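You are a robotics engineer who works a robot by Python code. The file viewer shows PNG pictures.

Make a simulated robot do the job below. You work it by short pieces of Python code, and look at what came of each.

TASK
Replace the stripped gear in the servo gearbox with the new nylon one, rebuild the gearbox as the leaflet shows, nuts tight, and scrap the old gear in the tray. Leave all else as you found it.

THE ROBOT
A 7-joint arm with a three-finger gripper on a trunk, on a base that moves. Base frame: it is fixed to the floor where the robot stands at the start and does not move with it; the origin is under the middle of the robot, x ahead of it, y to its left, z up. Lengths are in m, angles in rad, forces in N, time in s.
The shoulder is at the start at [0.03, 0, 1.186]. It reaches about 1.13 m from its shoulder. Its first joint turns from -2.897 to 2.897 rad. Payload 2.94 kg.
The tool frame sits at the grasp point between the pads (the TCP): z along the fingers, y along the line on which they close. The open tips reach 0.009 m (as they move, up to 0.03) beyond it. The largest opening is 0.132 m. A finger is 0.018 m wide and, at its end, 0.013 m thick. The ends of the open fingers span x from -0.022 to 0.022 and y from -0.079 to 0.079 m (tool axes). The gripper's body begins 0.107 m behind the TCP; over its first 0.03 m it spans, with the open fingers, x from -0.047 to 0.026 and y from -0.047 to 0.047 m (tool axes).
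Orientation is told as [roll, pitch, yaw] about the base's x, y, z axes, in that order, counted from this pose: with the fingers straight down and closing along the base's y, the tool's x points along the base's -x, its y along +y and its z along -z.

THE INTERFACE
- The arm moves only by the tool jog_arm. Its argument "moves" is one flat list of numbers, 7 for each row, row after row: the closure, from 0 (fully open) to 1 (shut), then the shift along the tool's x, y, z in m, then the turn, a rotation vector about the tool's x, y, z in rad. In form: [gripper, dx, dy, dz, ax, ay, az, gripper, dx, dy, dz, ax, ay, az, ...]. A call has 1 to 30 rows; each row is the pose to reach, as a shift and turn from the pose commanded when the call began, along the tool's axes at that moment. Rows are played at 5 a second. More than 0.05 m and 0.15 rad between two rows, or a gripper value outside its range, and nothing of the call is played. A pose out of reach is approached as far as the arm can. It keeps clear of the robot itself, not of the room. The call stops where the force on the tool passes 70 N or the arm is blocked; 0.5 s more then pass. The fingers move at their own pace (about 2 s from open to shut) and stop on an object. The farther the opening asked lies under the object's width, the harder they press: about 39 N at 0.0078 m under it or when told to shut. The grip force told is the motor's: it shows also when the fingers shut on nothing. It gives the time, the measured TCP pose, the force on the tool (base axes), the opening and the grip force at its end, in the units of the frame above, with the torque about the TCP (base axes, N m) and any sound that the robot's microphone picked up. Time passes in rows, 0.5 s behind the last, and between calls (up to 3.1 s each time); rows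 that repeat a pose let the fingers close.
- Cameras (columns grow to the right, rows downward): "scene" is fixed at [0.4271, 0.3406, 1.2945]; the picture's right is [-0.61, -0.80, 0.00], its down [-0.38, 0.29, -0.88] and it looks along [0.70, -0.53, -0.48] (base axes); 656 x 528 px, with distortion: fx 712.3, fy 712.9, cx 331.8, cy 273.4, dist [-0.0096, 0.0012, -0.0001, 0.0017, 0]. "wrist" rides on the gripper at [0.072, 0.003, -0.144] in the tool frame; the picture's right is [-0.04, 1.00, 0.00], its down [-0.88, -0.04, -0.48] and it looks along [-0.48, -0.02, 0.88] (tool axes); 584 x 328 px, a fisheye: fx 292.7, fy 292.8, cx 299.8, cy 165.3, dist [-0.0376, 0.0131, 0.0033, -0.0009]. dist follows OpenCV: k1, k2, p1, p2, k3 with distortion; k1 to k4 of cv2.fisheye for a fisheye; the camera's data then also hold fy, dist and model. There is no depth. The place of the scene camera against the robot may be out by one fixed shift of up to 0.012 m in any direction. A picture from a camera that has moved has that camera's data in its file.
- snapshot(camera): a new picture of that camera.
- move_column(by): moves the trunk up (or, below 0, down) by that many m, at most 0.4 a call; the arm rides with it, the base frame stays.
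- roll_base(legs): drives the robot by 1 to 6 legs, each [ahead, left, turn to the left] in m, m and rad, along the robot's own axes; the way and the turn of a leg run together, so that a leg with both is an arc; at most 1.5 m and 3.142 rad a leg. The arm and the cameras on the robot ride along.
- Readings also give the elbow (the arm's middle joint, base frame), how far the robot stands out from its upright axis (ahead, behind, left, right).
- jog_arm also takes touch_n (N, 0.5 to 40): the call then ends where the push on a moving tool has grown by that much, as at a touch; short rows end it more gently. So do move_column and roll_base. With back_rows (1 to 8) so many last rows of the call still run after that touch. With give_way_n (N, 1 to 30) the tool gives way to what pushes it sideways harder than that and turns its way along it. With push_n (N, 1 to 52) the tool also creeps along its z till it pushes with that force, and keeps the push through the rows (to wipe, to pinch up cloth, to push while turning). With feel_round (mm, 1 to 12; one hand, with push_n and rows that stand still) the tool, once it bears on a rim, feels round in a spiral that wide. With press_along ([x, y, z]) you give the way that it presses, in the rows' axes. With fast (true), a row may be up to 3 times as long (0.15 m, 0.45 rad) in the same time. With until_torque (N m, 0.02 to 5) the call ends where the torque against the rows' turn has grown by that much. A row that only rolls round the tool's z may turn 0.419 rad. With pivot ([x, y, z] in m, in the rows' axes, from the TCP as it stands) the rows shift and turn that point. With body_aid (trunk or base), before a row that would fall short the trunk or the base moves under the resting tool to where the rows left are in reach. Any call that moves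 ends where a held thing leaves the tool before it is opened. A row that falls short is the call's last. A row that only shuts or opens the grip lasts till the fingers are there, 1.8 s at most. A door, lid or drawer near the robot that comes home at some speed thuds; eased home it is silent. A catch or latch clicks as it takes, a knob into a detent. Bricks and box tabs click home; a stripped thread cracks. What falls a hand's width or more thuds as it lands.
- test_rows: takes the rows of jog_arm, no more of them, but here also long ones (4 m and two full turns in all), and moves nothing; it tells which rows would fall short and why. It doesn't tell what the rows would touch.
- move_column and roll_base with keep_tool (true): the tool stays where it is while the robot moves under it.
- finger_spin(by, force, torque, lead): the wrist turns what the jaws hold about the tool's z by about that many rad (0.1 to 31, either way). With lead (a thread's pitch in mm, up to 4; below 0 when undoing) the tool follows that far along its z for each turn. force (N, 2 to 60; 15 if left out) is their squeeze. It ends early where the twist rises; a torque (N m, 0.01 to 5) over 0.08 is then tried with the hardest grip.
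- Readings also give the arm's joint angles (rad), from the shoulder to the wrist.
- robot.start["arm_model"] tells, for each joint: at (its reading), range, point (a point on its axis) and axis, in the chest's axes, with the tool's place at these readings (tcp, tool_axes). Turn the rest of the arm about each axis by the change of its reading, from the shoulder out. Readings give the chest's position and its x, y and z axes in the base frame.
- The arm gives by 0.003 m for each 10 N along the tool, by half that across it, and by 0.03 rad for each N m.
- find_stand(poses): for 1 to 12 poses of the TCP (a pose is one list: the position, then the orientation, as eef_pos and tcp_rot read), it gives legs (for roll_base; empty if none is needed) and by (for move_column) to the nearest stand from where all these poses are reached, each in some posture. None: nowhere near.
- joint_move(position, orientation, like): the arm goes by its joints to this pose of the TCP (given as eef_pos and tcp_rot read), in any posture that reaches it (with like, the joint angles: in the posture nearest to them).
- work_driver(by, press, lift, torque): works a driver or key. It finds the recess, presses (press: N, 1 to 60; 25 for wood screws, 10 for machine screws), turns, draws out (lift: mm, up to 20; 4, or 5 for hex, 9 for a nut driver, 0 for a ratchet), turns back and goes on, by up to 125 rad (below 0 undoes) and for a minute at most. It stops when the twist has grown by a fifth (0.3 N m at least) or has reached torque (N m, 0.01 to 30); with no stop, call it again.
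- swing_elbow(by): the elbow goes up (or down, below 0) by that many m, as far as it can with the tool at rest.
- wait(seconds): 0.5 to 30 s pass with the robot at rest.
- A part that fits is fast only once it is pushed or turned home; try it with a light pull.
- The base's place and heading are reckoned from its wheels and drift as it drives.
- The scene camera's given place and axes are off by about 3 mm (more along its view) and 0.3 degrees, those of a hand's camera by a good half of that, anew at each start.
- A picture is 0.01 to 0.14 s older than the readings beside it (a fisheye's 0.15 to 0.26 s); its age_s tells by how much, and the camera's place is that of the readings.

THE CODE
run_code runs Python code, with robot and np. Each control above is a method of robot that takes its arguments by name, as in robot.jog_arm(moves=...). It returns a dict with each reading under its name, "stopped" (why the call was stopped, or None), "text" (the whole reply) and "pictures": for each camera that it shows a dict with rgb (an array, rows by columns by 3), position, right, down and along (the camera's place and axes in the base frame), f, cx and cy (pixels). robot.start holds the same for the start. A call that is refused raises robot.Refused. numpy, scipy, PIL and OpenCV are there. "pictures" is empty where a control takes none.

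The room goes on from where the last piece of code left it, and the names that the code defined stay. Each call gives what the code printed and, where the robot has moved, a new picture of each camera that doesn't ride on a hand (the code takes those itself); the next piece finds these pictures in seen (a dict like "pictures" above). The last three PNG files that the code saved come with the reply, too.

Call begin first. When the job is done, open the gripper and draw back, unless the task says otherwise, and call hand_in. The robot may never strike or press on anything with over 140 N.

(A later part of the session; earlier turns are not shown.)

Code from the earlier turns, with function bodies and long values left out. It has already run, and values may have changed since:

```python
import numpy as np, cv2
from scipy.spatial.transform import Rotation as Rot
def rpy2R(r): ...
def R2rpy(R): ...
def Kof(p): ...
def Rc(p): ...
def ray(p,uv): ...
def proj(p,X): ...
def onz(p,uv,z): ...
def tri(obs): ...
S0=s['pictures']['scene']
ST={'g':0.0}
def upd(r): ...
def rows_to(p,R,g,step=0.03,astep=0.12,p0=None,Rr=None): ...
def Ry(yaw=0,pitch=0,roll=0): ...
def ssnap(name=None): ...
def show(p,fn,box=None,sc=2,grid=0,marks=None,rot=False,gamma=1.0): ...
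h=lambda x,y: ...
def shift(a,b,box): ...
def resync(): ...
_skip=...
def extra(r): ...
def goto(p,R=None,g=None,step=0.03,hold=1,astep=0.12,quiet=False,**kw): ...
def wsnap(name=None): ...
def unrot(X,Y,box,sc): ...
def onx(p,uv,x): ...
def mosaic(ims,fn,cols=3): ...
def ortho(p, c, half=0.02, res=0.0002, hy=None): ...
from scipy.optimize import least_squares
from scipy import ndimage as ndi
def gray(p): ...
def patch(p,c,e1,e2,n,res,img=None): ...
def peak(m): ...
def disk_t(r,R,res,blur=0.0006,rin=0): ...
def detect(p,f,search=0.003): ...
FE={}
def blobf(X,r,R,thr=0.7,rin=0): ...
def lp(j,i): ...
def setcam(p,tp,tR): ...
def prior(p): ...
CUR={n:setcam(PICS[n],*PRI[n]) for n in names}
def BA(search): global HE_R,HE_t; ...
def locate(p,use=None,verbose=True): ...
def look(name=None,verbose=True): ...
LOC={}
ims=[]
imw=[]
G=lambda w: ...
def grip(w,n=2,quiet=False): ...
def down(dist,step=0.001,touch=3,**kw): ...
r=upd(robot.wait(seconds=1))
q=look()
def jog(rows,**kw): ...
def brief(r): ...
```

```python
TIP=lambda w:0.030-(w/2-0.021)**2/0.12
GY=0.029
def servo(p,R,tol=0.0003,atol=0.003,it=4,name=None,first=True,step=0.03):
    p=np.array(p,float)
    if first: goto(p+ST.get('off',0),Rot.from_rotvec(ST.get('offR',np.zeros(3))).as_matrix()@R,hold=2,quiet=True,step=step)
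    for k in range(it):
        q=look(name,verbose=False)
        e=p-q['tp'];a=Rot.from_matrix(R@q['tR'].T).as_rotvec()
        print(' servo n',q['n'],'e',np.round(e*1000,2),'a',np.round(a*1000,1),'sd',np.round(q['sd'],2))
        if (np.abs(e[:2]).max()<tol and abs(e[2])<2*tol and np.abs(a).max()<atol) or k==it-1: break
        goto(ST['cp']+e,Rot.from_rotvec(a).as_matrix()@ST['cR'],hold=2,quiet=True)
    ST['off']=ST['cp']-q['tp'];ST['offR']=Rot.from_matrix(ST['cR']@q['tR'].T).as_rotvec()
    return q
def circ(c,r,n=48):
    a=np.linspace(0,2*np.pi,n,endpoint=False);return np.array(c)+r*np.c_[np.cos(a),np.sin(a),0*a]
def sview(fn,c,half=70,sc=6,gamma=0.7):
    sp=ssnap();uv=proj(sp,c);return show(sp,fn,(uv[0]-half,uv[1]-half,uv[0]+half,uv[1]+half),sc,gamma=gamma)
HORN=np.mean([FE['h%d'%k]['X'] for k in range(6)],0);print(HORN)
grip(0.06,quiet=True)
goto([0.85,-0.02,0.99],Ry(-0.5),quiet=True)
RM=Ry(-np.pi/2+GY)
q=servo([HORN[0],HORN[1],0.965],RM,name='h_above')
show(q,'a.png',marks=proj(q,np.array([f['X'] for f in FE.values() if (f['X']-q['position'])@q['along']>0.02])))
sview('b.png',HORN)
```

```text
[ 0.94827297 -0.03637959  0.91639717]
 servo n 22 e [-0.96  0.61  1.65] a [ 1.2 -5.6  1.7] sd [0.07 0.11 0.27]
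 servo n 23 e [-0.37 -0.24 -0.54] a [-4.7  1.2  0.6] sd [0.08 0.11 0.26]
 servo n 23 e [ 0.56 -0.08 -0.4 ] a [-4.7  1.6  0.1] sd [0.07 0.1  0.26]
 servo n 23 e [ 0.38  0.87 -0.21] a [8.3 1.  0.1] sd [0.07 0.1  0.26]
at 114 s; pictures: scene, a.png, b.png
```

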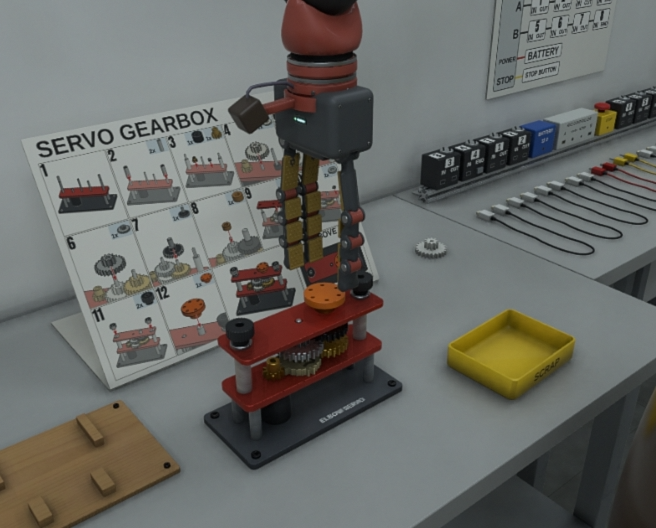

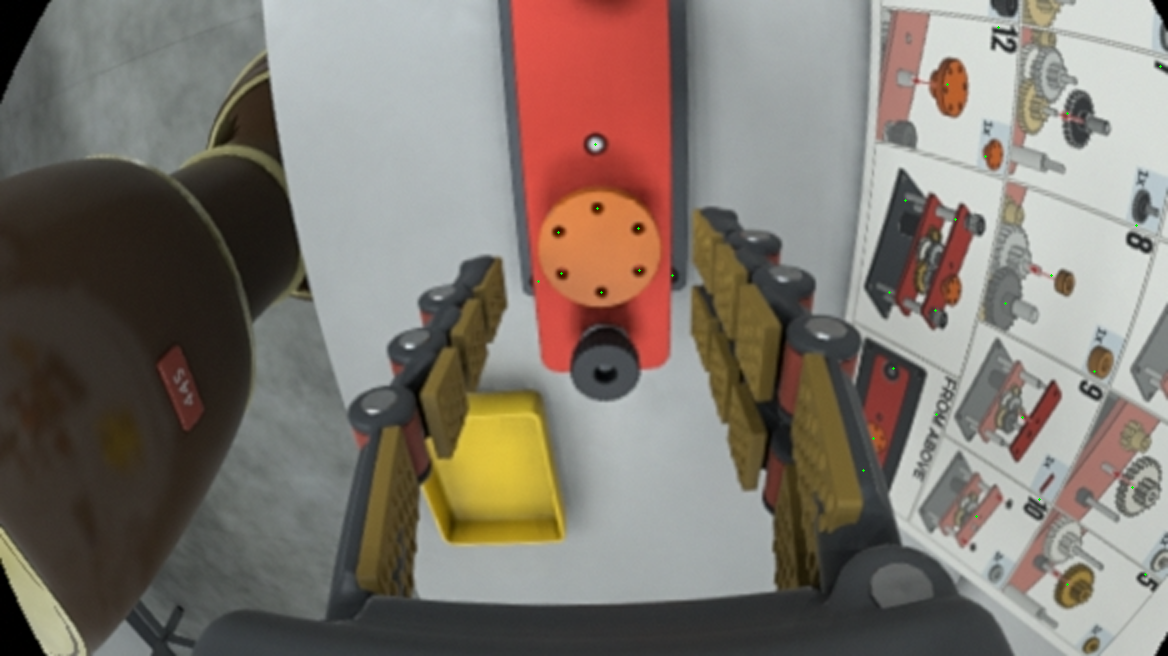

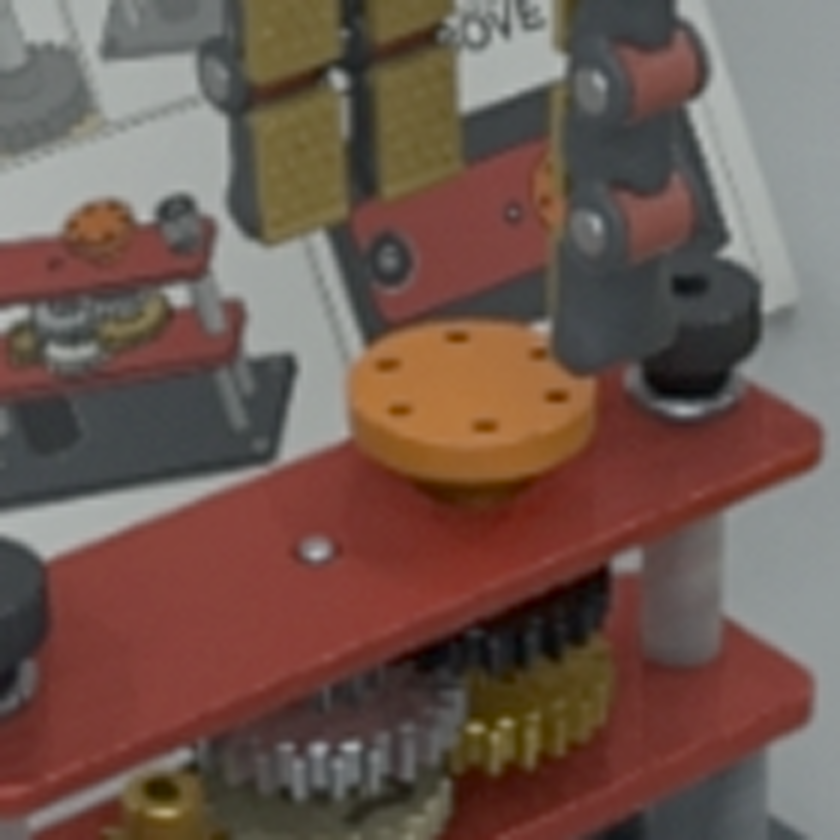

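```python
def edgepts(q,c,r,dr=0.002,n=60,sign=0,chan=None,arc=None,minstr=4):
    a=np.linspace(0,2*np.pi,n,endpoint=False) if arc is None else np.linspace(arc[0],arc[1],n)
    rs=np.arange(r-dr,r+dr,0.0001)
    P=np.array(c)+rs[None,:,None]*np.c_[np.cos(a),np.sin(a),0*a][:,None,:]
    uv=proj(q,P.reshape(-1,3)).reshape(len(a),len(rs),2).astype(np.float32)
    img=q['rgb'].astype(np.float32)
    I=cv2.remap(img,uv[...,0],uv[...,1],cv2.INTER_CUBIC,borderMode=cv2.BORDER_REPLICATE)
    D=ndi.gaussian_filter1d(I,3,axis=1,order=1,mode='nearest')*10
    S=np.linalg.norm(D,axis=2) if sign==0 else sign*(D@(np.array(chan) if chan is not None else np.ones(3)/1.73))
    out=[]
    for i in range(len(a)):
        j=np.argmax(S[i])
        if 1<j<len(rs)-2 and S[i,j]>minstr: out.append(uv[i,j])
    return np.array(out).reshape(-1,2)
def fitcirc(views,c,r,fixz=False,fixr=False,dr=0.002,**kw):
    c=np.array(c,float)
    for d in (dr,max(0.001,dr/2)):
        E=[(q,edgepts(q,c,r,d,**kw)) for q in views];E=[(q,e) for q,e in E if len(e)>5]
        rays=[(np.array(q['position']),ray(q,e)) for q,e in E]
        def res(x):
            z=c[2] if fixz else x[2];rr=r if fixr else x[3];o=[]
            for p0,dd in rays:
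                P=p0+dd*((z-p0[2])/dd[:,2])[:,None];o.append(np.hypot(P[:,0]-x[0],P[:,1]-x[1])-rr)
            return np.concatenate(o)*1000
        o=least_squares(res,np.r_[c,r],loss='cauchy',f_scale=0.15,x_scale=0.001)
        c=np.array([o.x[0],o.x[1],c[2] if fixz else o.x[2]]);r=r if fixr else o.x[3]
    e=res(o.x)
    return c,r,(int((np.abs(e)<0.25).sum()),len(e))
def pc(nm,t): print(nm,np.round(t[0]*1000,2),round(t[1]*1000,2),t[2])
V=lambda *n:[CUR[k] for k in n]
t=fitcirc(V('c1','c3','c4','c5','c7','c8','c10'),[0.945,0.067,0.917],0.0135);pc('nutL outer',t);NL=t[0]
t=fitcirc(V('c0','c1','c2','c3','c6','c7','c8','c9','c11'),[0.9495,-0.086,0.917],0.0135);pc('nutR outer',t);NR=t[0]
t=fitcirc(V('c0','c1','c2','c3','c4','c6','c7','c8','c9','c11'),HORN,0.0217);pc('horn',t)
ims=[]
for n in ['c1','c7','c8','c10','c4','c6']:
    I,P=ortho(CUR[n],[0.947,-0.01,0.895],0.035,0.00025,0.105)
    for c,r in [((*NL[:2],0.895),0.011),((*NR[:2],0.895),0.011)]:
        cv2.circle(I,(int(round((P[0,0,1]-c[1])/0.00025)),int(round((P[0,0,0]-c[0])/0.00025))),int(r/0.00025),(0,255,0),1)
    ims.append(I)
mosaic(ims,'a.png',2)
```

```text
nutL outer [945.39  68.79 916.76] 13.76 (275, 418)
nutR outer [949.89 -86.87 917.07] 13.47 (335, 540)
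horn [948.23 -36.38 916.12] 21.83 (452, 600)
at 114 s; pictures: a.png
```

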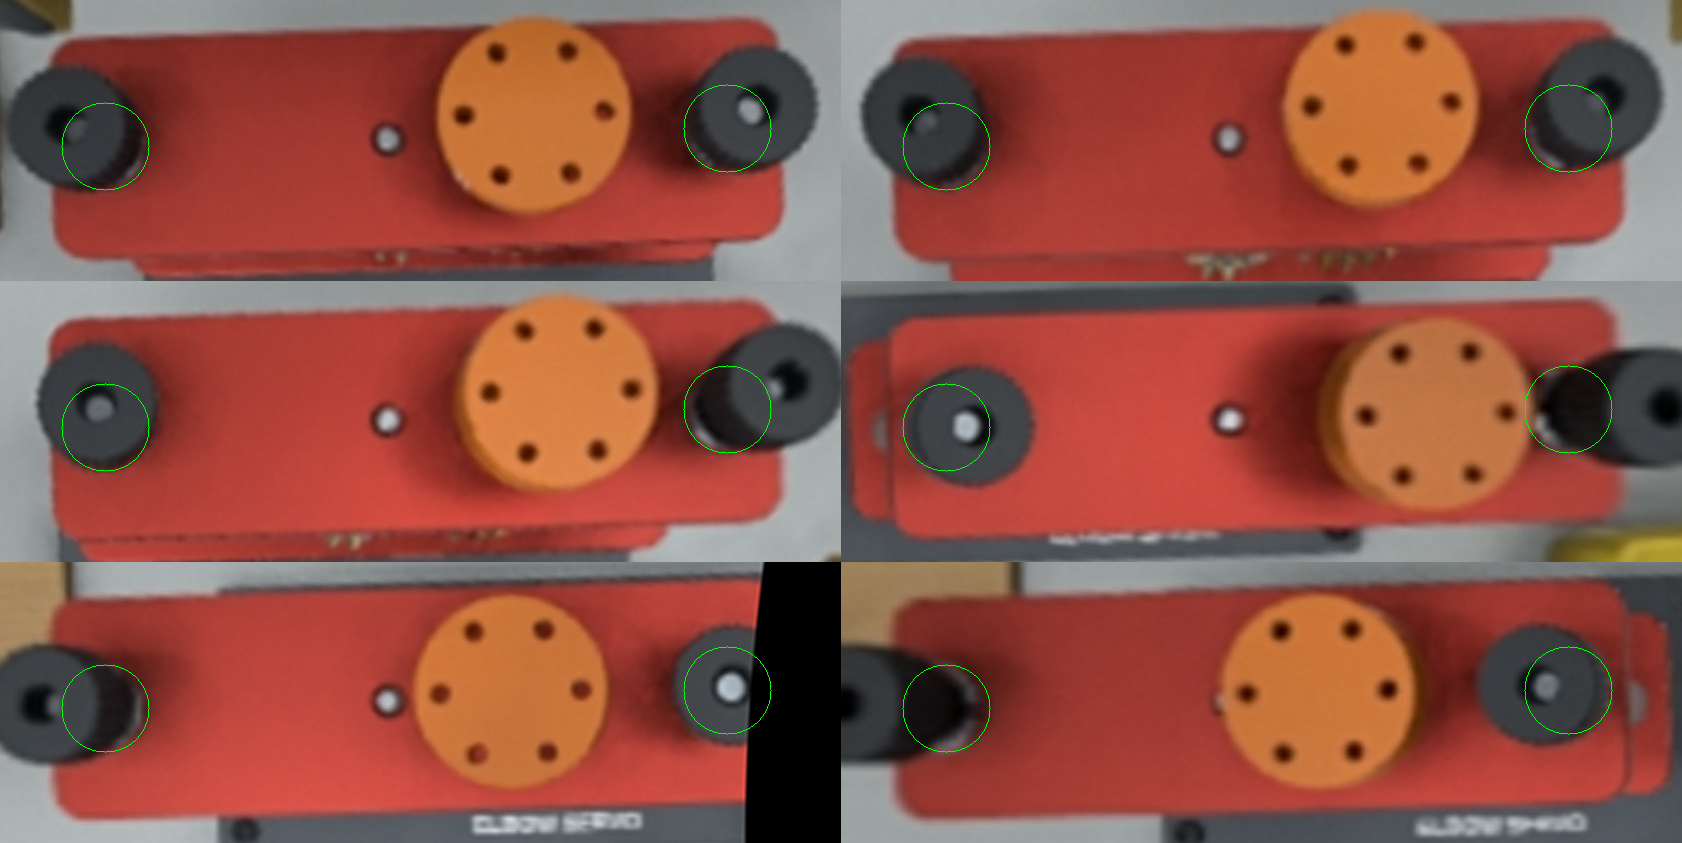

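```python
def servo(p,R,tol=0.0004,atol=0.005,it=4,name=None,first=True,step=0.03,ztol=0.001):
    p=np.array(p,float)
    if first: goto(p+ST.get('off',0),R,hold=2,quiet=True,step=step)
    for k in range(it):
        q=look(name,verbose=False)
        e=p-q['tp'];a=Rot.from_matrix(R@q['tR'].T).as_rotvec()
        print(' servo n',q['n'],'e',np.round(e*1000,2),'a',np.round(a*1000,1),'sd',np.round(q['sd'],2))
        if (np.hypot(*e[:2])<tol and abs(e[2])<ztol and np.abs(a).max()<atol) or k==it-1: break
        goto(ST['cp']+e*(0.9 if k==0 else 0.7),Rot.from_rotvec(np.where(np.abs(a)>0.003,a*0.5,0)).as_matrix()@ST['cR'],hold=2,quiet=True)
    ST['off']=ST['cp']-q['tp']
    return q
def move(d,step=0.002,hold=2,**kw): return goto(ST['cp']+np.array(d,float),step=step,hold=hold,**kw)
ST['off']=np.zeros(3)
goto([HORN[0],HORN[1],0.97],RM,quiet=True)
q=servo([HORN[0]-0.0002,HORN[1],0.934],RM,name='h_grasp',step=0.008)
r=grip(0.047);r=grip(0.040,3);r=grip(0.035,3)
q=look('h_held')
show(q,'a.png',(200,50,400,250),5)
sview('b.png',HORN)
```

```text
servo n 22 e [0.07 2.79 0.7 ] a [-2.4 -4.1  0. ] sd [0.04 0.09 0.22]
 servo n 22 e [-0.32  0.22  0.11] a [-2.1 -2.   0.1] sd [0.04 0.09 0.21]
t 117.9 cp [948.1 -33.9 934.6] err [ 0.8 -0.4  0.1] rot [-0.004, 0.002, -1.542] F [0.27, -0.04, 0.28] T [0.04, 0.03, 0.04] open 0.0469 ff 0.1 STOP 
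t 119.1 cp [948.1 -33.9 934.6] err [ 0.3 -2.2  0.7] rot [-0.001, 0.004, -1.542] F [-0.42, -0.37, 1.16] T [-0.05, 0.09, -0.02] open 0.0433 ff 10.3 STOP 
t 120.5 cp [948.1 -33.9 934.6] err [ 0.7 -1.9  0.6] rot [-0.006, 0.002, -1.544] F [-1.08, -0.29, 2.42] T [-0.03, 0.03, 0.02] open 0.0428 ff 36.4 STOP 
loc n 21 / 22 tp [948.3 -36.4 934.4] -cp [ 0.1 -2.6 -0.2] sd [0.05 0.11 0.24] rpy [-0.0044  0.005  -1.5403]
at 121 s; pictures: scene, a.png, b.png
```

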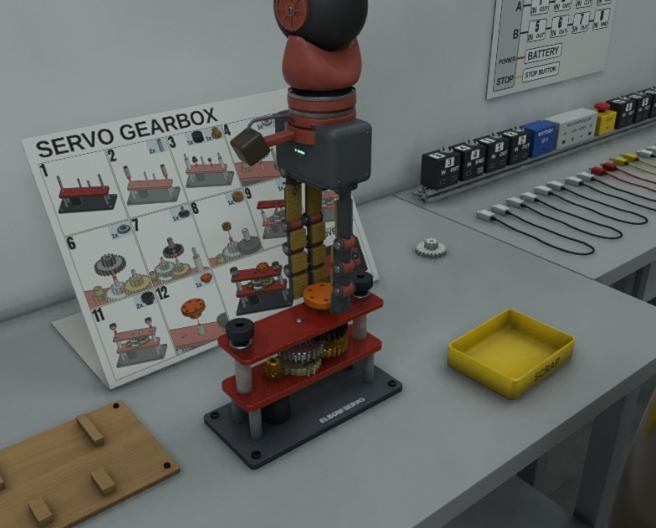

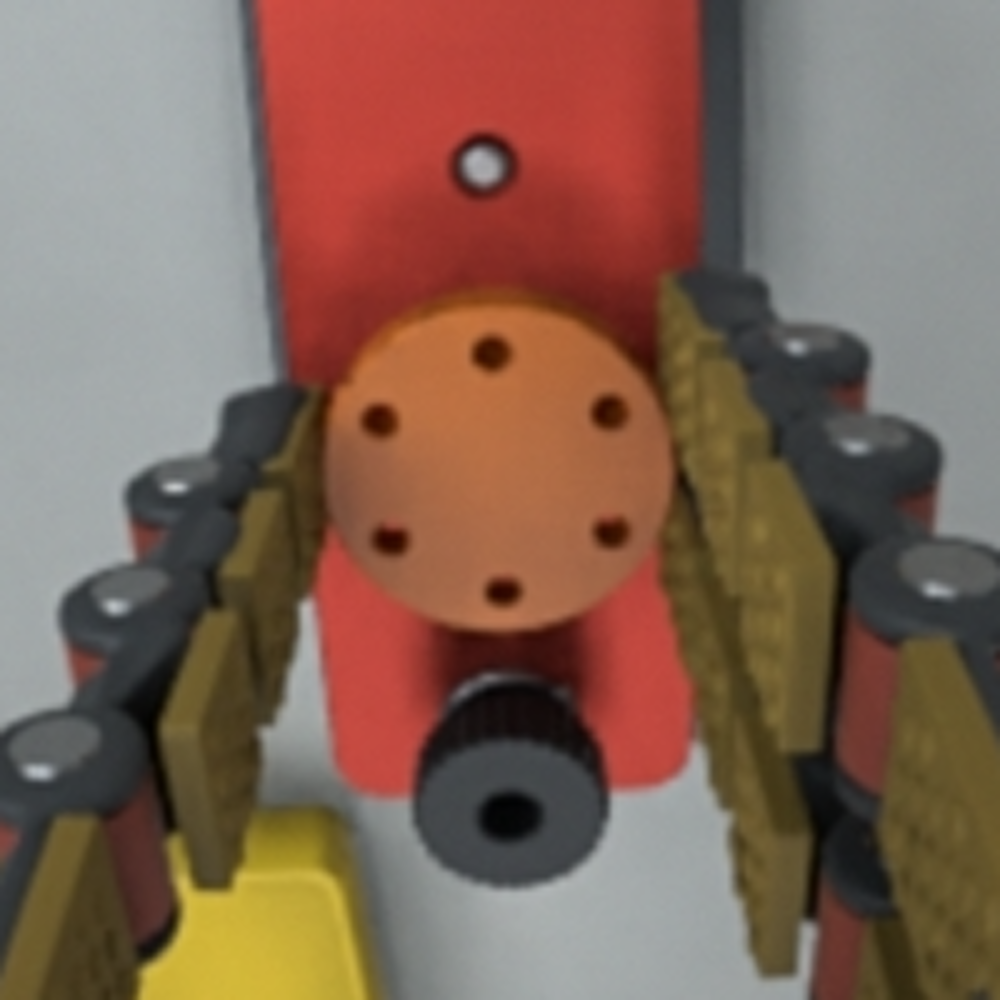

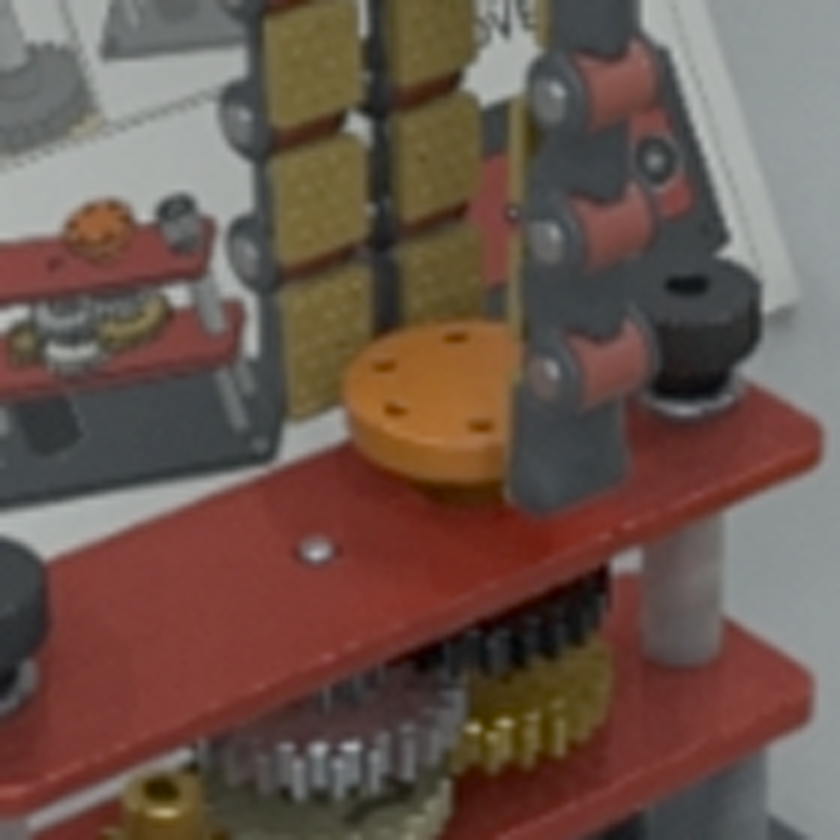

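```python
for k in range(6): FE['h%d'%k]['off']=True
for i in range(8):
    r=move([0,0,0.002],step=0.001,hold=3)
    if r['stopped'] or abs(r['force'][2])>30: break
q=look('h_up')
show(q,'a.png',(200,50,400,250),5)
sview('b.png',HORN)
```

```text
t 121.8 cp [948.1 -33.9 936.6] err [ 0.1 -0.9 -0.3] rot [-0.006, 0.003, -1.542] F [0.11, -0.41, -1.34] T [-0.01, -0.01, 0.0] open 0.0428 ff 36.2 STOP 
t 123.1 cp [948.1 -33.9 938.6] err [ 0.2 -0.9 -2.2] rot [-0.006, 0.003, -1.542] F [-0.82, -0.53, -6.5] T [-0.01, 0.02, 0.02] open 0.0428 ff 36.1 STOP 
  >> heard: pop
t 124.4 cp [948.1 -33.9 940.6] err [ 0.2 -1.4 -0.5] rot [-0.008, 0.003, -1.542] F [-1.82, -0.63, 0.64] T [-0.06, 0.07, -0.01] open 0.0428 ff 36.9 STOP 
t 125.7 cp [948.1 -33.9 942.6] err [ 1.6 -0.3  0.3] rot [-0.008, 0.003, -1.542] F [-1.46, -0.69, -1.09] T [-0.05, 0.06, 0.0] open 0.0428 ff 35.8 STOP 
t 127.0 cp [948.1 -33.9 944.6] err [ 2.4 -1.1 -0.3] rot [-0.008, 0.003, -1.542] F [-1.08, -0.71, -0.17] T [-0.02, 0.05, 0.03] open 0.0428 ff 36.4 STOP 
t 128.3 cp [948.1 -33.9 946.6] err [ 1.5 -1.9 -1.3] rot [-0.006, 0.003, -1.542] F [0.05, 0.04, -0.32] T [0.0, -0.03, 0.0] open 0.0428 ff 36.5 STOP 
t 129.6 cp [948.1 -33.9 948.6] err [ 0.8 -0.2 -0.3] rot [-0.006, 0.003, -1.542] F [-0.16, -0.17, -0.52] T [0.0, 0.03, -0.01] open 0.0428 ff 35.9 STOP 
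t 130.9 cp [948.1 -33.9 950.6] err [ 2.7 -0.3 -0.2] rot [-0.006, 0.003, -1.542] F [-0.21, -0.22, -0.14] T [-0.01, 0.02, 0.02] open 0.0428 ff 36.2 STOP 
loc n 18 / 18 tp [949.6 -35.8 950.5] -cp [ 1.4 -1.9 -0.2] sd [0.12 0.12 0.31] rpy [-0.0039  0.0039 -1.5418]
at 131 s; pictures: scene, a.png, b.png
```

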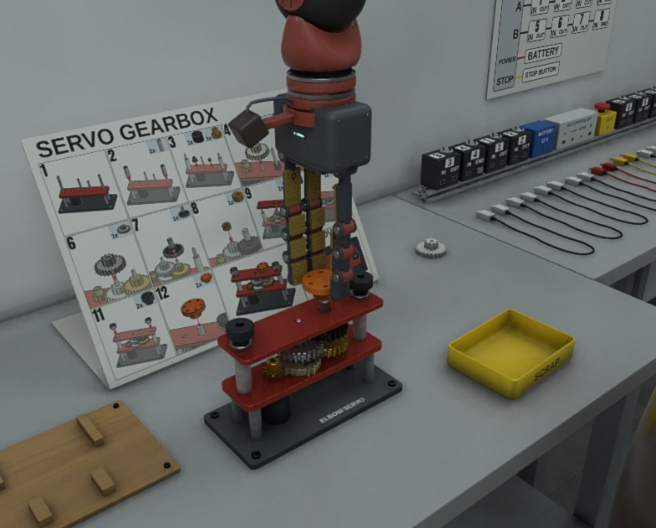

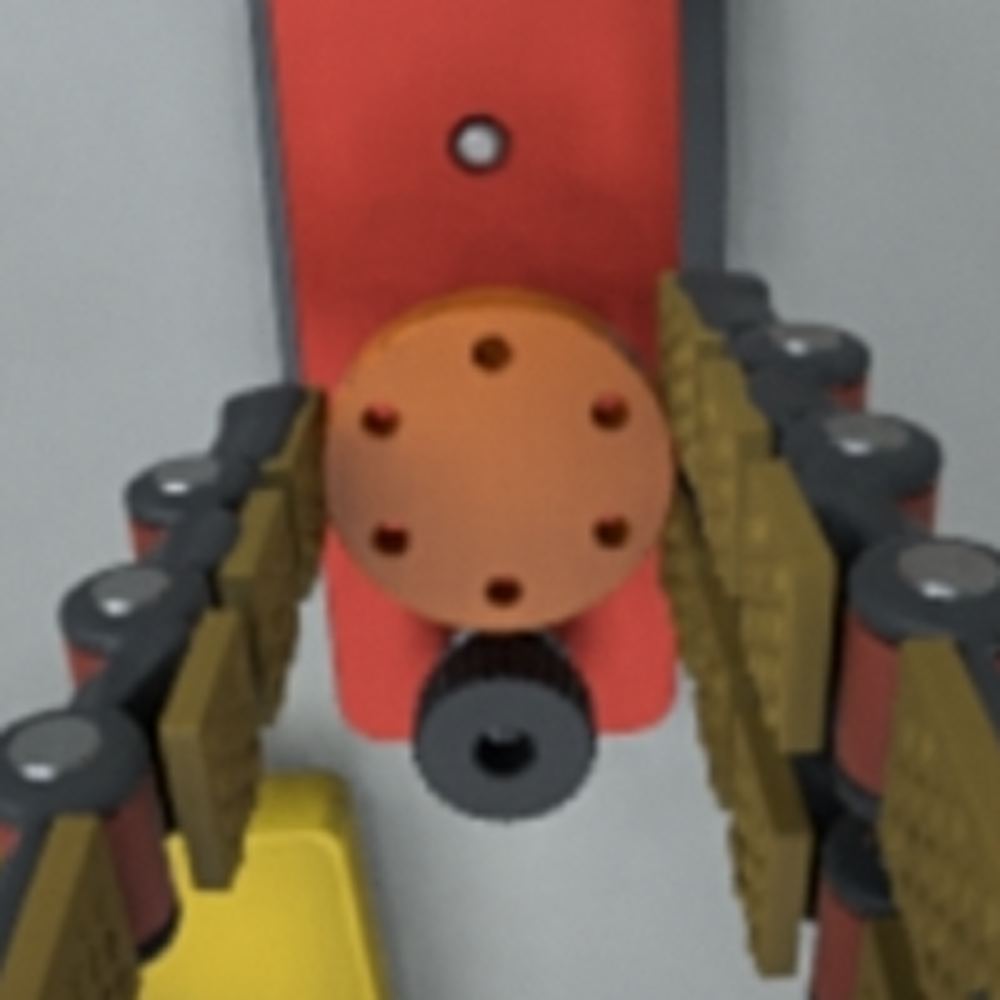

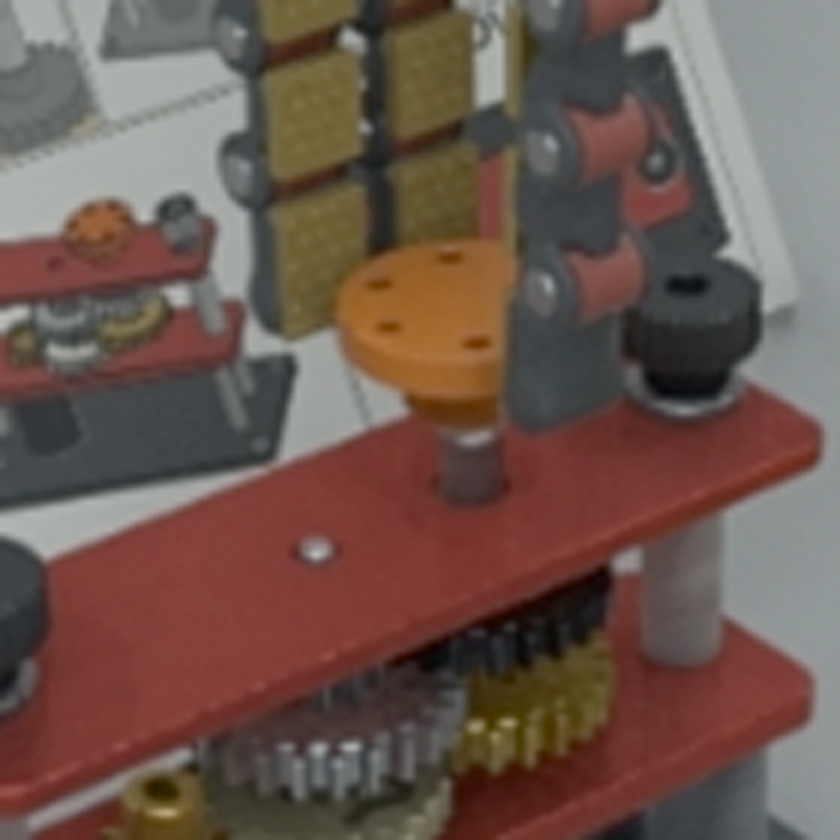

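```python
SPOT={}
def carry(xy,z,R=None,safe=0.985,step=0.03):
    R=ST['cR'] if R is None else R
    if ST['cp'][2]<safe-0.002: goto([ST['cp'][0],ST['cp'][1],safe],step=0.02,hold=0,quiet=True)
    goto([xy[0],xy[1],max(safe,z)],R,step=step,hold=0,quiet=True)
    return goto([xy[0],xy[1],z],R,step=0.02,hold=2)
carry((0.85,0.22),0.828,RM)
r=down(0.016,0.001,2.0)
q=look('horn_down')
show(q,'a.png')
```

```text
t 136.4 cp [850. 220. 828.] err [ 0.  -0.1  0.9] rot [-0.001, 0.005, -1.544] F [-0.09, 0.13, -0.49] T [-0.01, -0.03, 0.03] open 0.0428 ff 35.4 STOP 
t 140.0 cp [850.  220.  815.4] err [ 1.3 -1.1  0. ] rot [-0.001, 0.004, -1.544] F [0.4, 0.2, 0.2] T [-0.03, -0.01, 0.03] open 0.0428 ff 35.8 STOP stopped in row 15: the force on the tool changed by as much as was asked; the commanded pose now lies on the r
loc n 5 / 5 tp [851.2 218.1 815.6] -cp [ 1.2 -1.9  0.2] sd [0.23 0.36 0.54] rpy [-0.0031  0.0048 -1.5424]
at 140 s; pictures: scene, a.png
```

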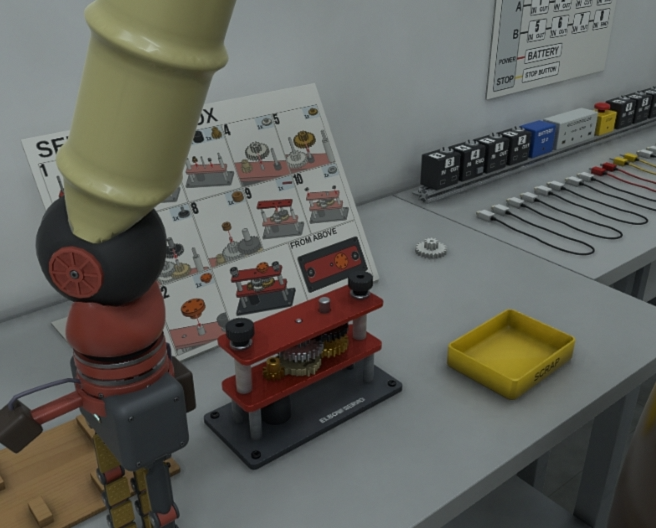

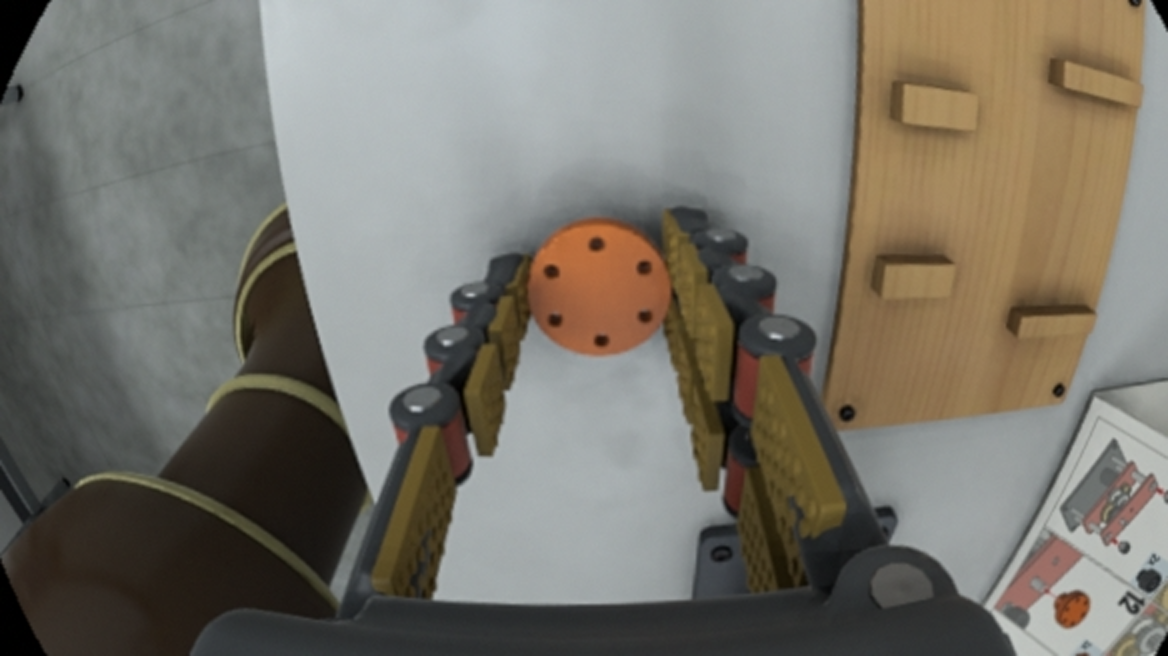

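```python
r=move([0,0,-0.0007],hold=3)
SPOT['horn']=(ST['cp'].copy(),ST['cR'].copy())
grip(0.045);grip(0.058)
q=look('horn_rel')
move([0,0,0.04],step=0.01)
q=look('horn_left');a=show(q,None,(200,30,400,230),3)
carry((0.948,-0.02),0.965,RM)
q=look('shaft');b=show(q,None,(250,70,350,170),6)
mosaic([a,b],'a.png',2)
sview('b.png',HORN,50,8)
```

```text
t 140.8 cp [850.  220.  814.7] err [ 0.1 -1.   2. ] rot [0.0, 0.004, -1.544] F [0.69, 0.14, 1.81] T [-0.03, -0.05, 0.03] open 0.0428 ff 35.8 STOP 
t 141.8 cp [850.  220.  814.7] err [ 0.4 -0.4 -0.2] rot [-0.001, 0.002, -1.544] F [-0.04, -0.06, 1.34] T [-0.01, 0.02, -0.02] open 0.0447 ff 0.0 STOP 
t 142.8 cp [850.  220.  814.7] err [ 0.7 -0.3  0. ] rot [-0.001, 0.002, -1.544] F [-0.09, 0.06, -0.01] T [-0.01, -0.04, 0.0] open 0.0576 ff 0.0 STOP 
loc n 3 / 3 tp [850.8 218.1 814.6] -cp [ 0.8 -1.9 -0.1] sd [0.55 0.41 0.63] rpy [-0.0024  0.0028 -1.543 ]
t 144.3 cp [850.  220.  854.7] err [ 0.1 -0.8  1.2] rot [-0.001, 0.002, -1.544] F [0.09, 0.12, 0.28] T [-0.02, 0.01, 0.0] open 0.0576 ff 0.0 STOP 
loc n 7 / 7 tp [850.7 218.  855.1] -cp [ 0.7 -2.   0.4] sd [0.46 0.35 0.62] rpy [-1.7000e-03  1.4000e-03 -1.5442e+00]
t 149.4 cp [948. -20. 965.] err [ 1.1 -2.6 -0.1] rot [-0.003, 0.002, -1.543] F [-0.34, 0.21, -0.25] T [-0.01, 0.01, 0.01] open 0.0576 ff 0.0 STOP 
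loc n 20 / 20 tp [949.7 -22.6 964.7] -cp [ 1.7 -2.6 -0.3] sd [0.14 0.14 0.31] rpy [-4.1000e-03  9.0000e-04 -1.5422e+00]
at 149 s; pictures: scene, a.png, b.png
```

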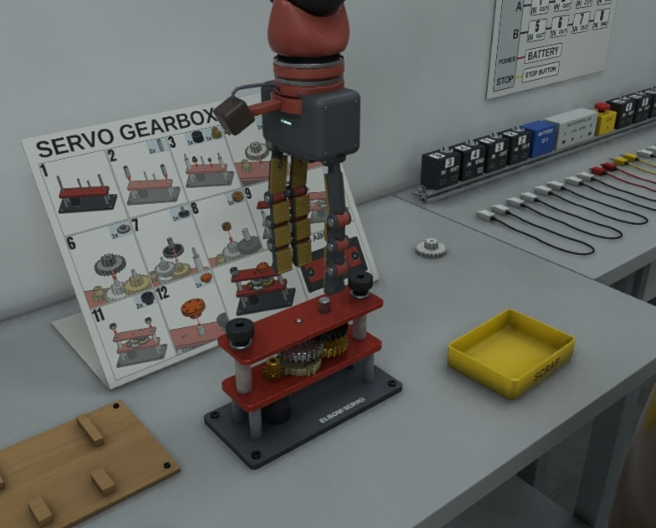

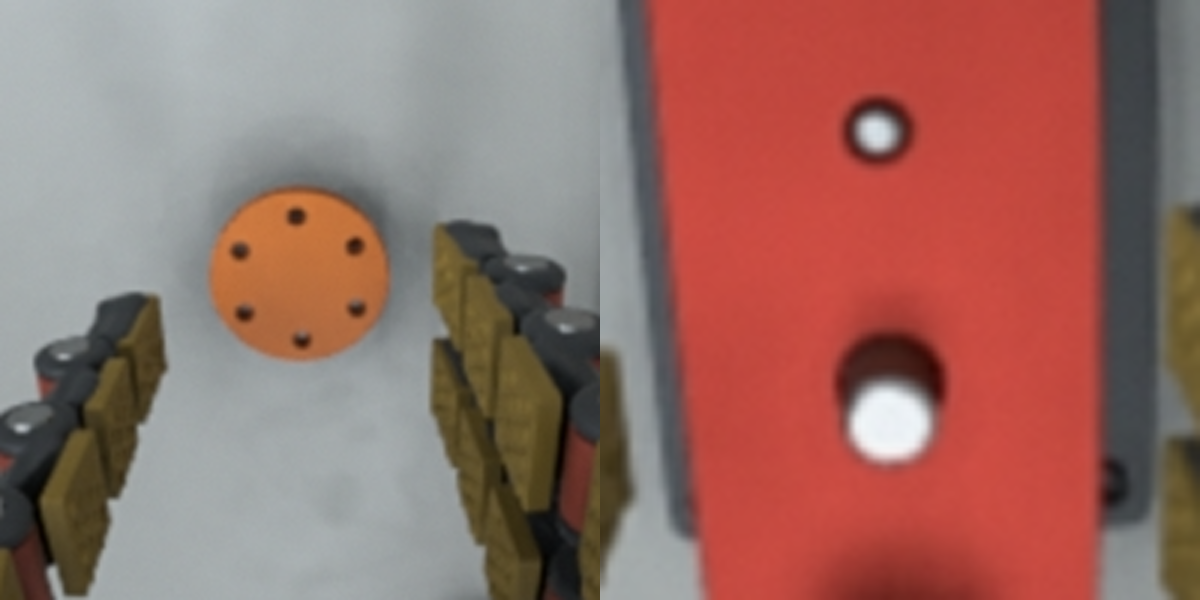

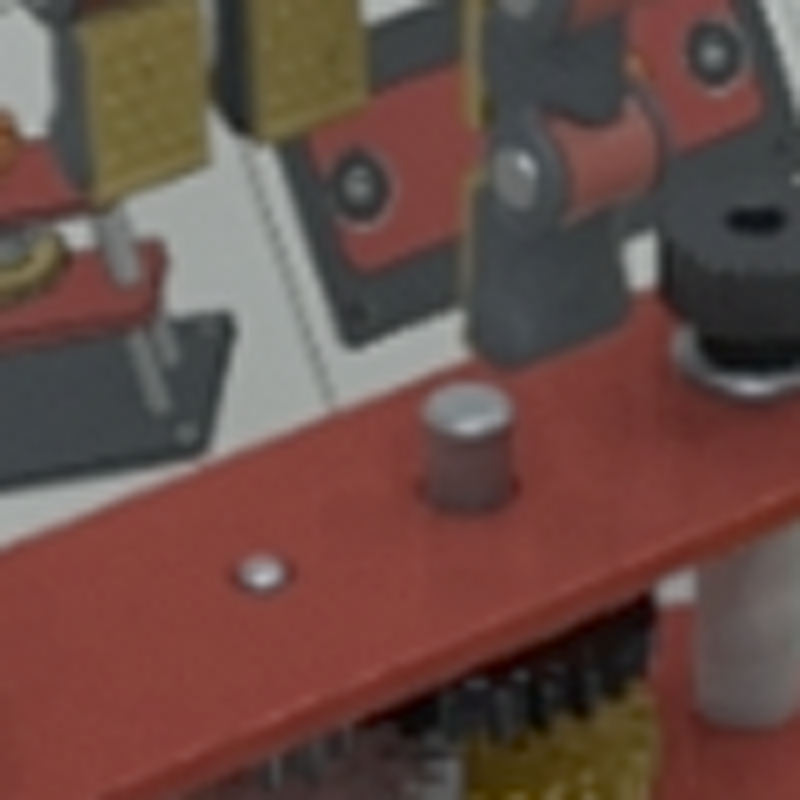

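```python
grip(0.042,quiet=True)
ST['off']=np.array([-0.001,0.002,0])
carry(NL[:2]+ST['off'][:2],0.962,RM,safe=0.965)
q=servo([NL[0]-0.0003,NL[1],0.9335],RM,name='nl_grasp',step=0.008)
grip(0.030);grip(0.019,3)
q=look('nl_held')
a=show(q,None,(230,70,370,210),5)
def turn(a,astep=0.05,dz=0,hold=2,**kw):
    # a>0: counter-clockwise from above
    n=int(np.ceil(abs(a)/astep));rows=[[ST['g'],0,0,-dz*k/n,0,0,-a*k/n] for k in range(1,n+1)]
    r=jog(rows+[rows[-1]]*hold,**kw);brief(r);return r
for i in range(5):
    r=turn(0.04,0.02)
    if r['stopped'] or abs(r['ft_torque'][2])>1.5: break
q=look();b=show(q,None,(230,70,370,210),5)
mosaic([a,b],'a.png',2)
```

```text
t 152.6 cp [944.4  70.8 962. ] err [ 2.1 -2.  -0.3] rot [-0.005, 0.0, -1.544] F [0.11, 0.12, -0.01] T [0.04, -0.01, 0.0] open 0.0415 ff 0.0 STOP 
 servo n 19 e [ 0.82 -0.03  0.78] a [ 0.1 -4.9  0.5] sd [0.14 0.16 0.2 ]
 servo n 19 e [-0.26  0.44 -0.67] a [-0.4 -4.2  0.7] sd [0.14 0.17 0.2 ]
 servo n 19 e [ 0.29 -0.46  0.25] a [-5.9  0.5  0.7] sd [0.15 0.16 0.19]
 servo n 19 e [-0.2  -0.52 -0.12] a [ 0.4  6.  -0. ] sd [0.14 0.17 0.19]
t 157.0 cp [944.9  70.8 933.9] err [ 0.7 -1.8  1.2] rot [0.005, 0.0, -1.541] F [0.14, -0.15, -0.15] T [0.02, -0.01, 0.02] open 0.0294 ff 0.1 STOP 
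t 158.6 cp [944.9  70.8 933.9] err [ 0.9  0.5 -0.6] rot [-0.001, -0.005, -1.539] F [0.73, 1.22, 0.21] T [-0.01, 0.01, 0.0] open 0.0272 ff 37.2 STOP 
loc n 20 / 20 tp [945.3  69.7 932.9] -cp [ 0.5 -1.  -1. ] sd [0.15 0.16 0.18] rpy [ 0.0039 -0.0028 -1.5402]
t 159.5 cp [944.9  70.8 933.9] err [ 0.8  0.4 -0.6] rot [0.002, 0.0, -1.506] F [0.68, 2.75, 0.02] T [0.0, 0.05, -0.06] open 0.0272 ff 37.2 STOP 
t 160.4 cp [944.9  70.8 933.9] err [ 0.8  0.4 -0.6] rot [0.002, -0.001, -1.467] F [0.13, 2.48, 0.39] T [0.04, -0.04, -0.1] open 0.0272 ff 37.4 STOP 
t 161.3 cp [944.9  70.8 933.9] err [ 0.8  0.4 -0.6] rot [0.002, -0.001, -1.429] F [0.34, 2.92, 0.18] T [-0.02, -0.02, -0.07] open 0.0272 ff 37.1 STOP 
t 162.2 cp [944.9  70.8 933.9] err [ 0.7  0.4 -0.6] rot [0.0, -0.001, -1.386] F [-0.45, 1.16, 0.02] T [0.07, -0.01, -0.1] open 0.0272 ff 37.6 STOP 
t 163.1 cp [944.9  70.8 933.9] err [ 0.7  0.4 -0.6] rot [0.001, 0.0, -1.347] F [-0.75, 1.17, -0.02] T [0.06, -0.04, -0.16] open 0.0272 ff 37.1 STOP 
loc n 16 / 16 tp [945.1  69.5 932.8] -cp [ 0.2 -1.3 -1.2] sd [0.14 0.18 0.2 ] rpy [ 2.1000e-03 -4.0000e-04 -1.3503e+00]
at 163 s; pictures: scene, a.png
```

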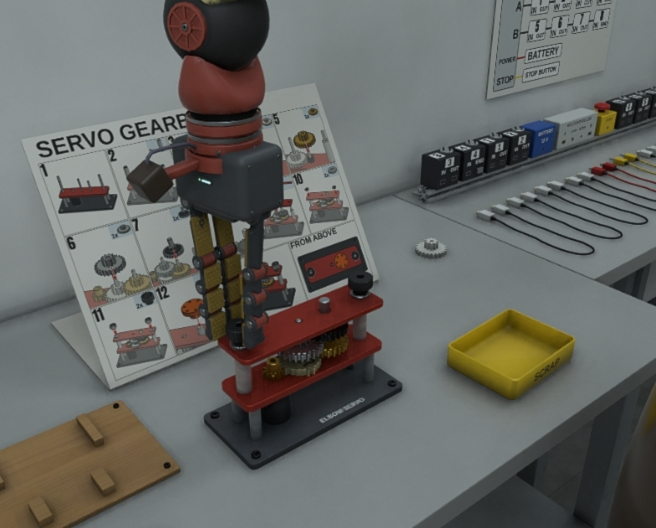

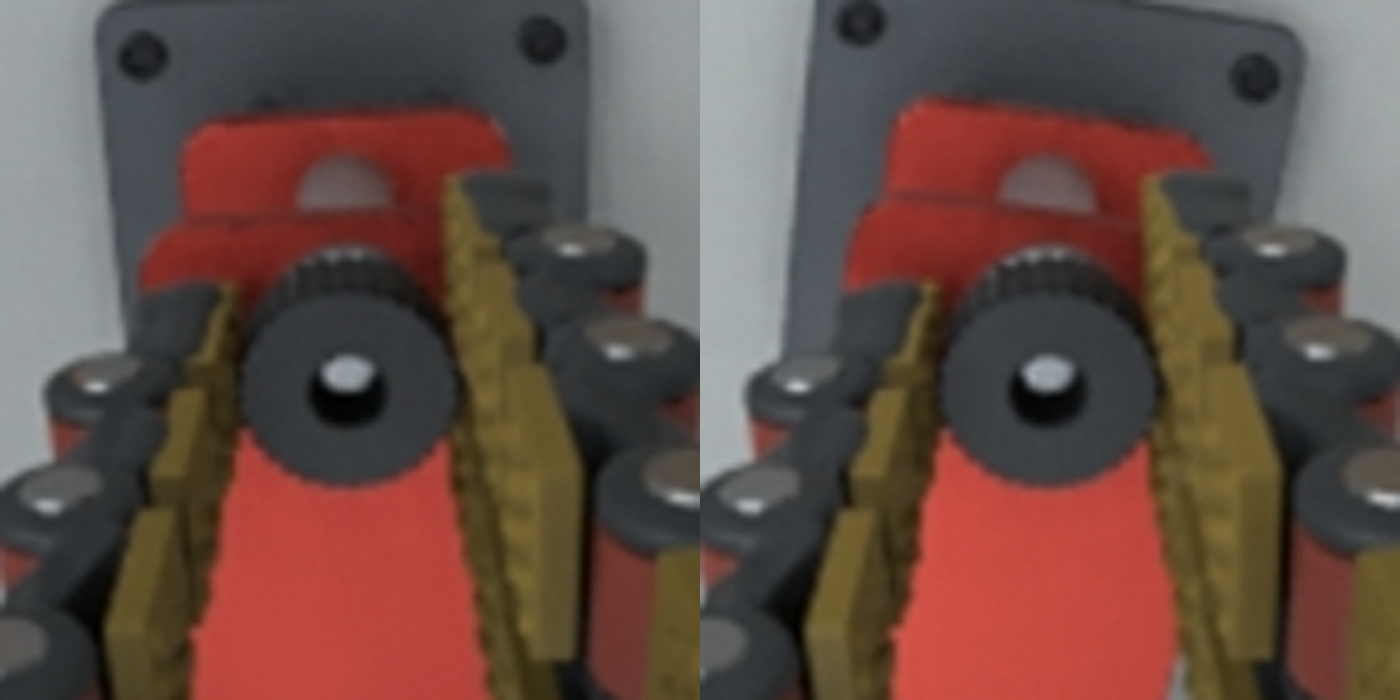

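```python
for i in range(5):
    r=turn(0.3,0.1,dz=0.3/6.283*0.00125)
    if r['stopped']: break
r=robot.finger_spin(by=-6.28,force=20,torque=0.4,lead=-1.25);upd(r);print(r['text'])
resync();ST['g']=G(r['opening'])
q=look('nl_1')
a=show(q,None,(230,70,370,210),5)
b=sview(None,NL,50,7)
mosaic([a,b],'a.png',2)
```

```text
t 164.2 cp [944.9  70.8 934. ] err [ 0.5  0.2 -0.6] rot [0.002, 0.0, -1.046] F [-1.64, -0.13, 0.17] T [-0.01, -0.01, -0.1] open 0.0272 ff 36.1 STOP 
t 165.3 cp [944.9  70.8 934. ] err [-0.1  0.  -0.5] rot [0.0, 0.0, -0.745] F [-2.13, -1.04, 0.01] T [0.05, -0.05, -0.07] open 0.0272 ff 36.9 STOP 
t 166.4 cp [944.9  70.8 934.1] err [-0.2 -0.3 -0.5] rot [0.002, -0.001, -0.445] F [-1.93, -1.55, 0.0] T [0.05, -0.04, -0.05] open 0.0272 ff 36.9 STOP 
t 167.5 cp [944.9  70.8 934.1] err [ 0.2 -2.5 -0.8] rot [0.002, 0.001, -0.144] F [-3.07, -3.86, -0.16] T [0.08, -0.05, -0.03] open 0.0272 ff 36.3 STOP 
t 168.6 cp [944.9  70.8 934.2] err [ 0.3 -2.7 -0.8] rot [0.003, 0.001, 0.157] F [-3.04, -3.96, 0.23] T [0.11, -0.05, -0.06] open 0.0272 ff 36.9 STOP 
t: 201.8
eef_pos: [0.9458, 0.0686, 0.9341]
tcp_rot: [-0.005, -0.007, 0.152]
force: [0.2, -0.1, -0.5]
mean force: [-0.72, -0.38, -0.06]
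ft_torque: [0.0, -0.01, 0.0]
opening: 0.0401
finger_force: 0.0
joint angles: [-0.454, 0.314, 0.569, 1.681, -0.01, 0.567, 0.309]
elbow: [0.7042, -0.0462, 1.5291]
trunk travel left (down, up): [-0.271, 0.269]
robot x, y, heading: [0.4359, -0.1611, 0.001]
stands out: [0.575, 0.288, 0.296, 0.27]
chest position: [0.4398, -0.161, 1.2062]
chest axes: [[1.0, -0.0021, -0.0043], [0.0021, 1.0, -0.0028], [0.0043, 0.0028, 1.0]]
fingers rolled: -6.283
strokes: 4
loc n 19 / 19 tp [946.6  69.1 934.6] -cp [0.8 0.5 0.5] sd [0.1  0.1  0.14] rpy [-0.0048 -0.0063  0.1523]
at 202 s; pictures: scene, a.png
```

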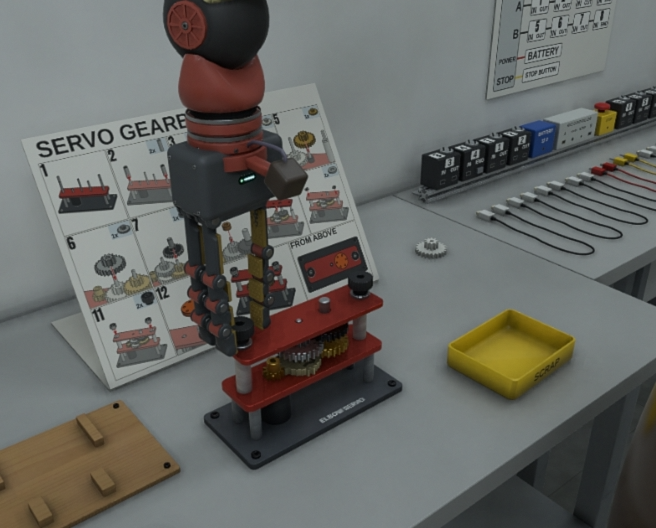

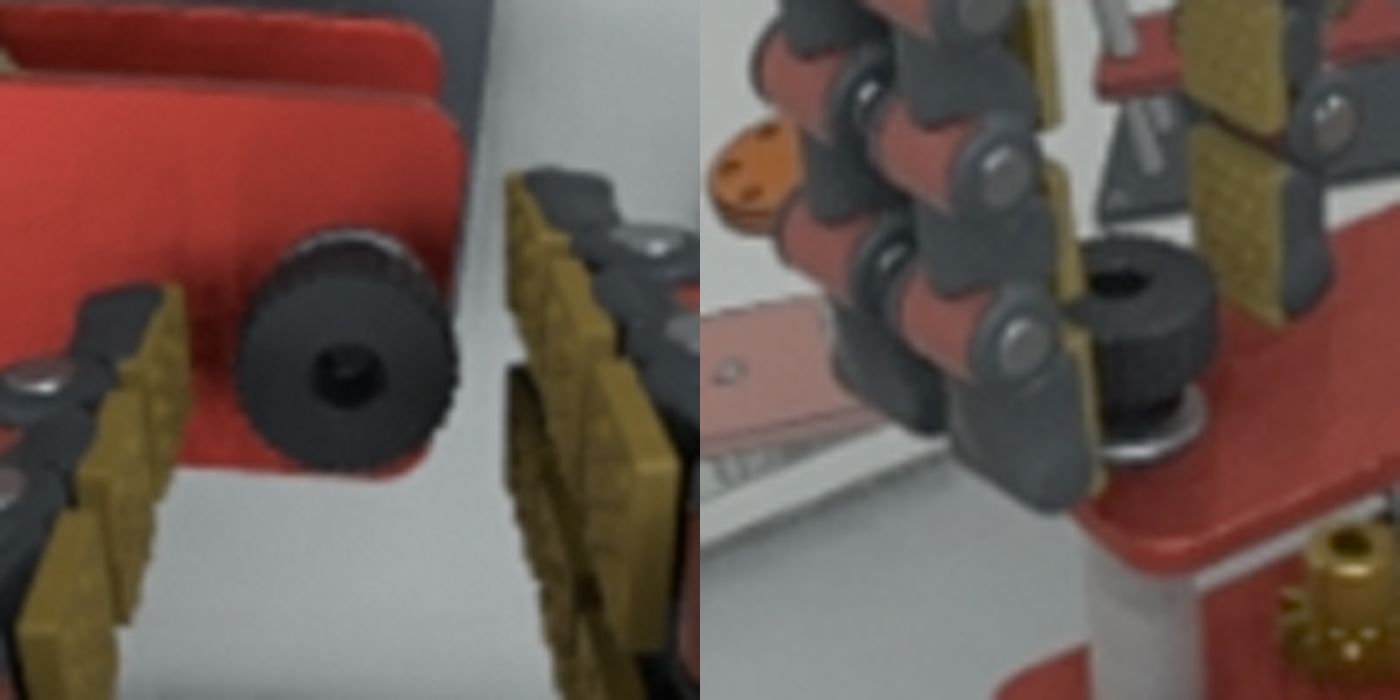

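```python
def axis_z(q,xy,r,z0,**kw):
    c=np.array([xy[0],xy[1],z0])
    for it in range(3):
        t=fitcirc([q],c,r,fixz=True,fixr=True,**kw)
        d=t[0]-q['position'];o=np.array(q['position'])
        s=((np.array(xy[:2])-o[:2])@d[:2])/(d[:2]@d[:2]);c[2]=(o+s*d)[2]
    return round(c[2]*1000,2),np.round((t[0]-c)*1000,2),t[2]
print(axis_z(LOC['nl_held'],NL,0.0136,0.917),axis_z(LOC['nl_1'],NL,0.0136,0.9185))
print(axis_z(LOC['nl_held'],NL,0.0046,0.917,dr=0.001),axis_z(LOC['nl_1'],NL,0.0046,0.9185,dr=0.001))
sp=ssnap()
print(shift(S0,sp,(238,316,254,332)))
```

```text
(np.float64(917.16), array([0.83, 0.01, 0.02]), (32, 60)) (np.float64(920.99), array([-0.07,  0.47,  0.04]), (25, 60))
(np.float64(917.65), array([ 0.22, -0.  , -0.  ]), (50, 60)) (np.float64(919.48), array([-0.04,  0.44, -0.01]), (39, 60))
[-4.58 -4.21]
at 202 s; pictures: none, as the robot has not moved
```

```python
def spin(by,**kw):
    r=robot.finger_spin(by=by,**kw);upd(r);resync();ST['g']=G(r['opening'])
    extra(r);brief(r);return r
q=servo([NL[0],NL[1]-0.0003,0.9355],Ry(0.15),first=False,it=3)
print(axis_z(q,NL,0.0046,0.9195,dr=0.001))
r=spin(-12.57,force=15,lead=-2.0)
q=look('nl_2')
print(axis_z(q,NL,0.0046,0.9235,dr=0.0015),axis_z(q,NL,0.0136,0.9235))
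a=show(q,None,(230,70,370,210),5)
b=sview(None,NL,50,7)
mosaic([a,b],'a.png',2)
```

```text
servo n 19 e [-1.21 -0.63  0.86] a [ 3.8  6.9 -2.3] sd [0.1  0.1  0.14]
 servo n 19 e [ 0.65  0.23 -0.56] a [ 3.3  7.8 -2.5] sd [0.1  0.11 0.14]
 servo n 19 e [-0.09 -0.    0.71] a [-0.  -1.3 -2.3] sd [0.11 0.1  0.15]
(np.float64(918.61), array([-0.01,  0.19, -0.03]), (41, 60))
  >> mean force: [0.07, 0.76, -0.39]
  >> fingers rolled: -12.566
  >> strokes: 6
t 263.4 cp [945.7  68.  939.2] err [0. 0. 0.] rot [0.006, 0.0, 0.157] F [0.07, 0.76, -0.39] T [0.0, 0.0, 0.02] open 0.0397 ff 0.0 STOP 
loc n 19 / 19 tp [945.3  68.3 937.8] -cp [-0.4  0.3 -1.4] sd [0.1  0.11 0.14] rpy [ 4.100e-03 -1.000e-04  1.572e-01]
(np.float64(922.09), array([-0.02,  0.59, -0.13]), (35, 60)) (np.float64(921.31), array([-0.36,  0.09,  0.74]), (33, 60))
at 263 s; pictures: scene, a.png
```

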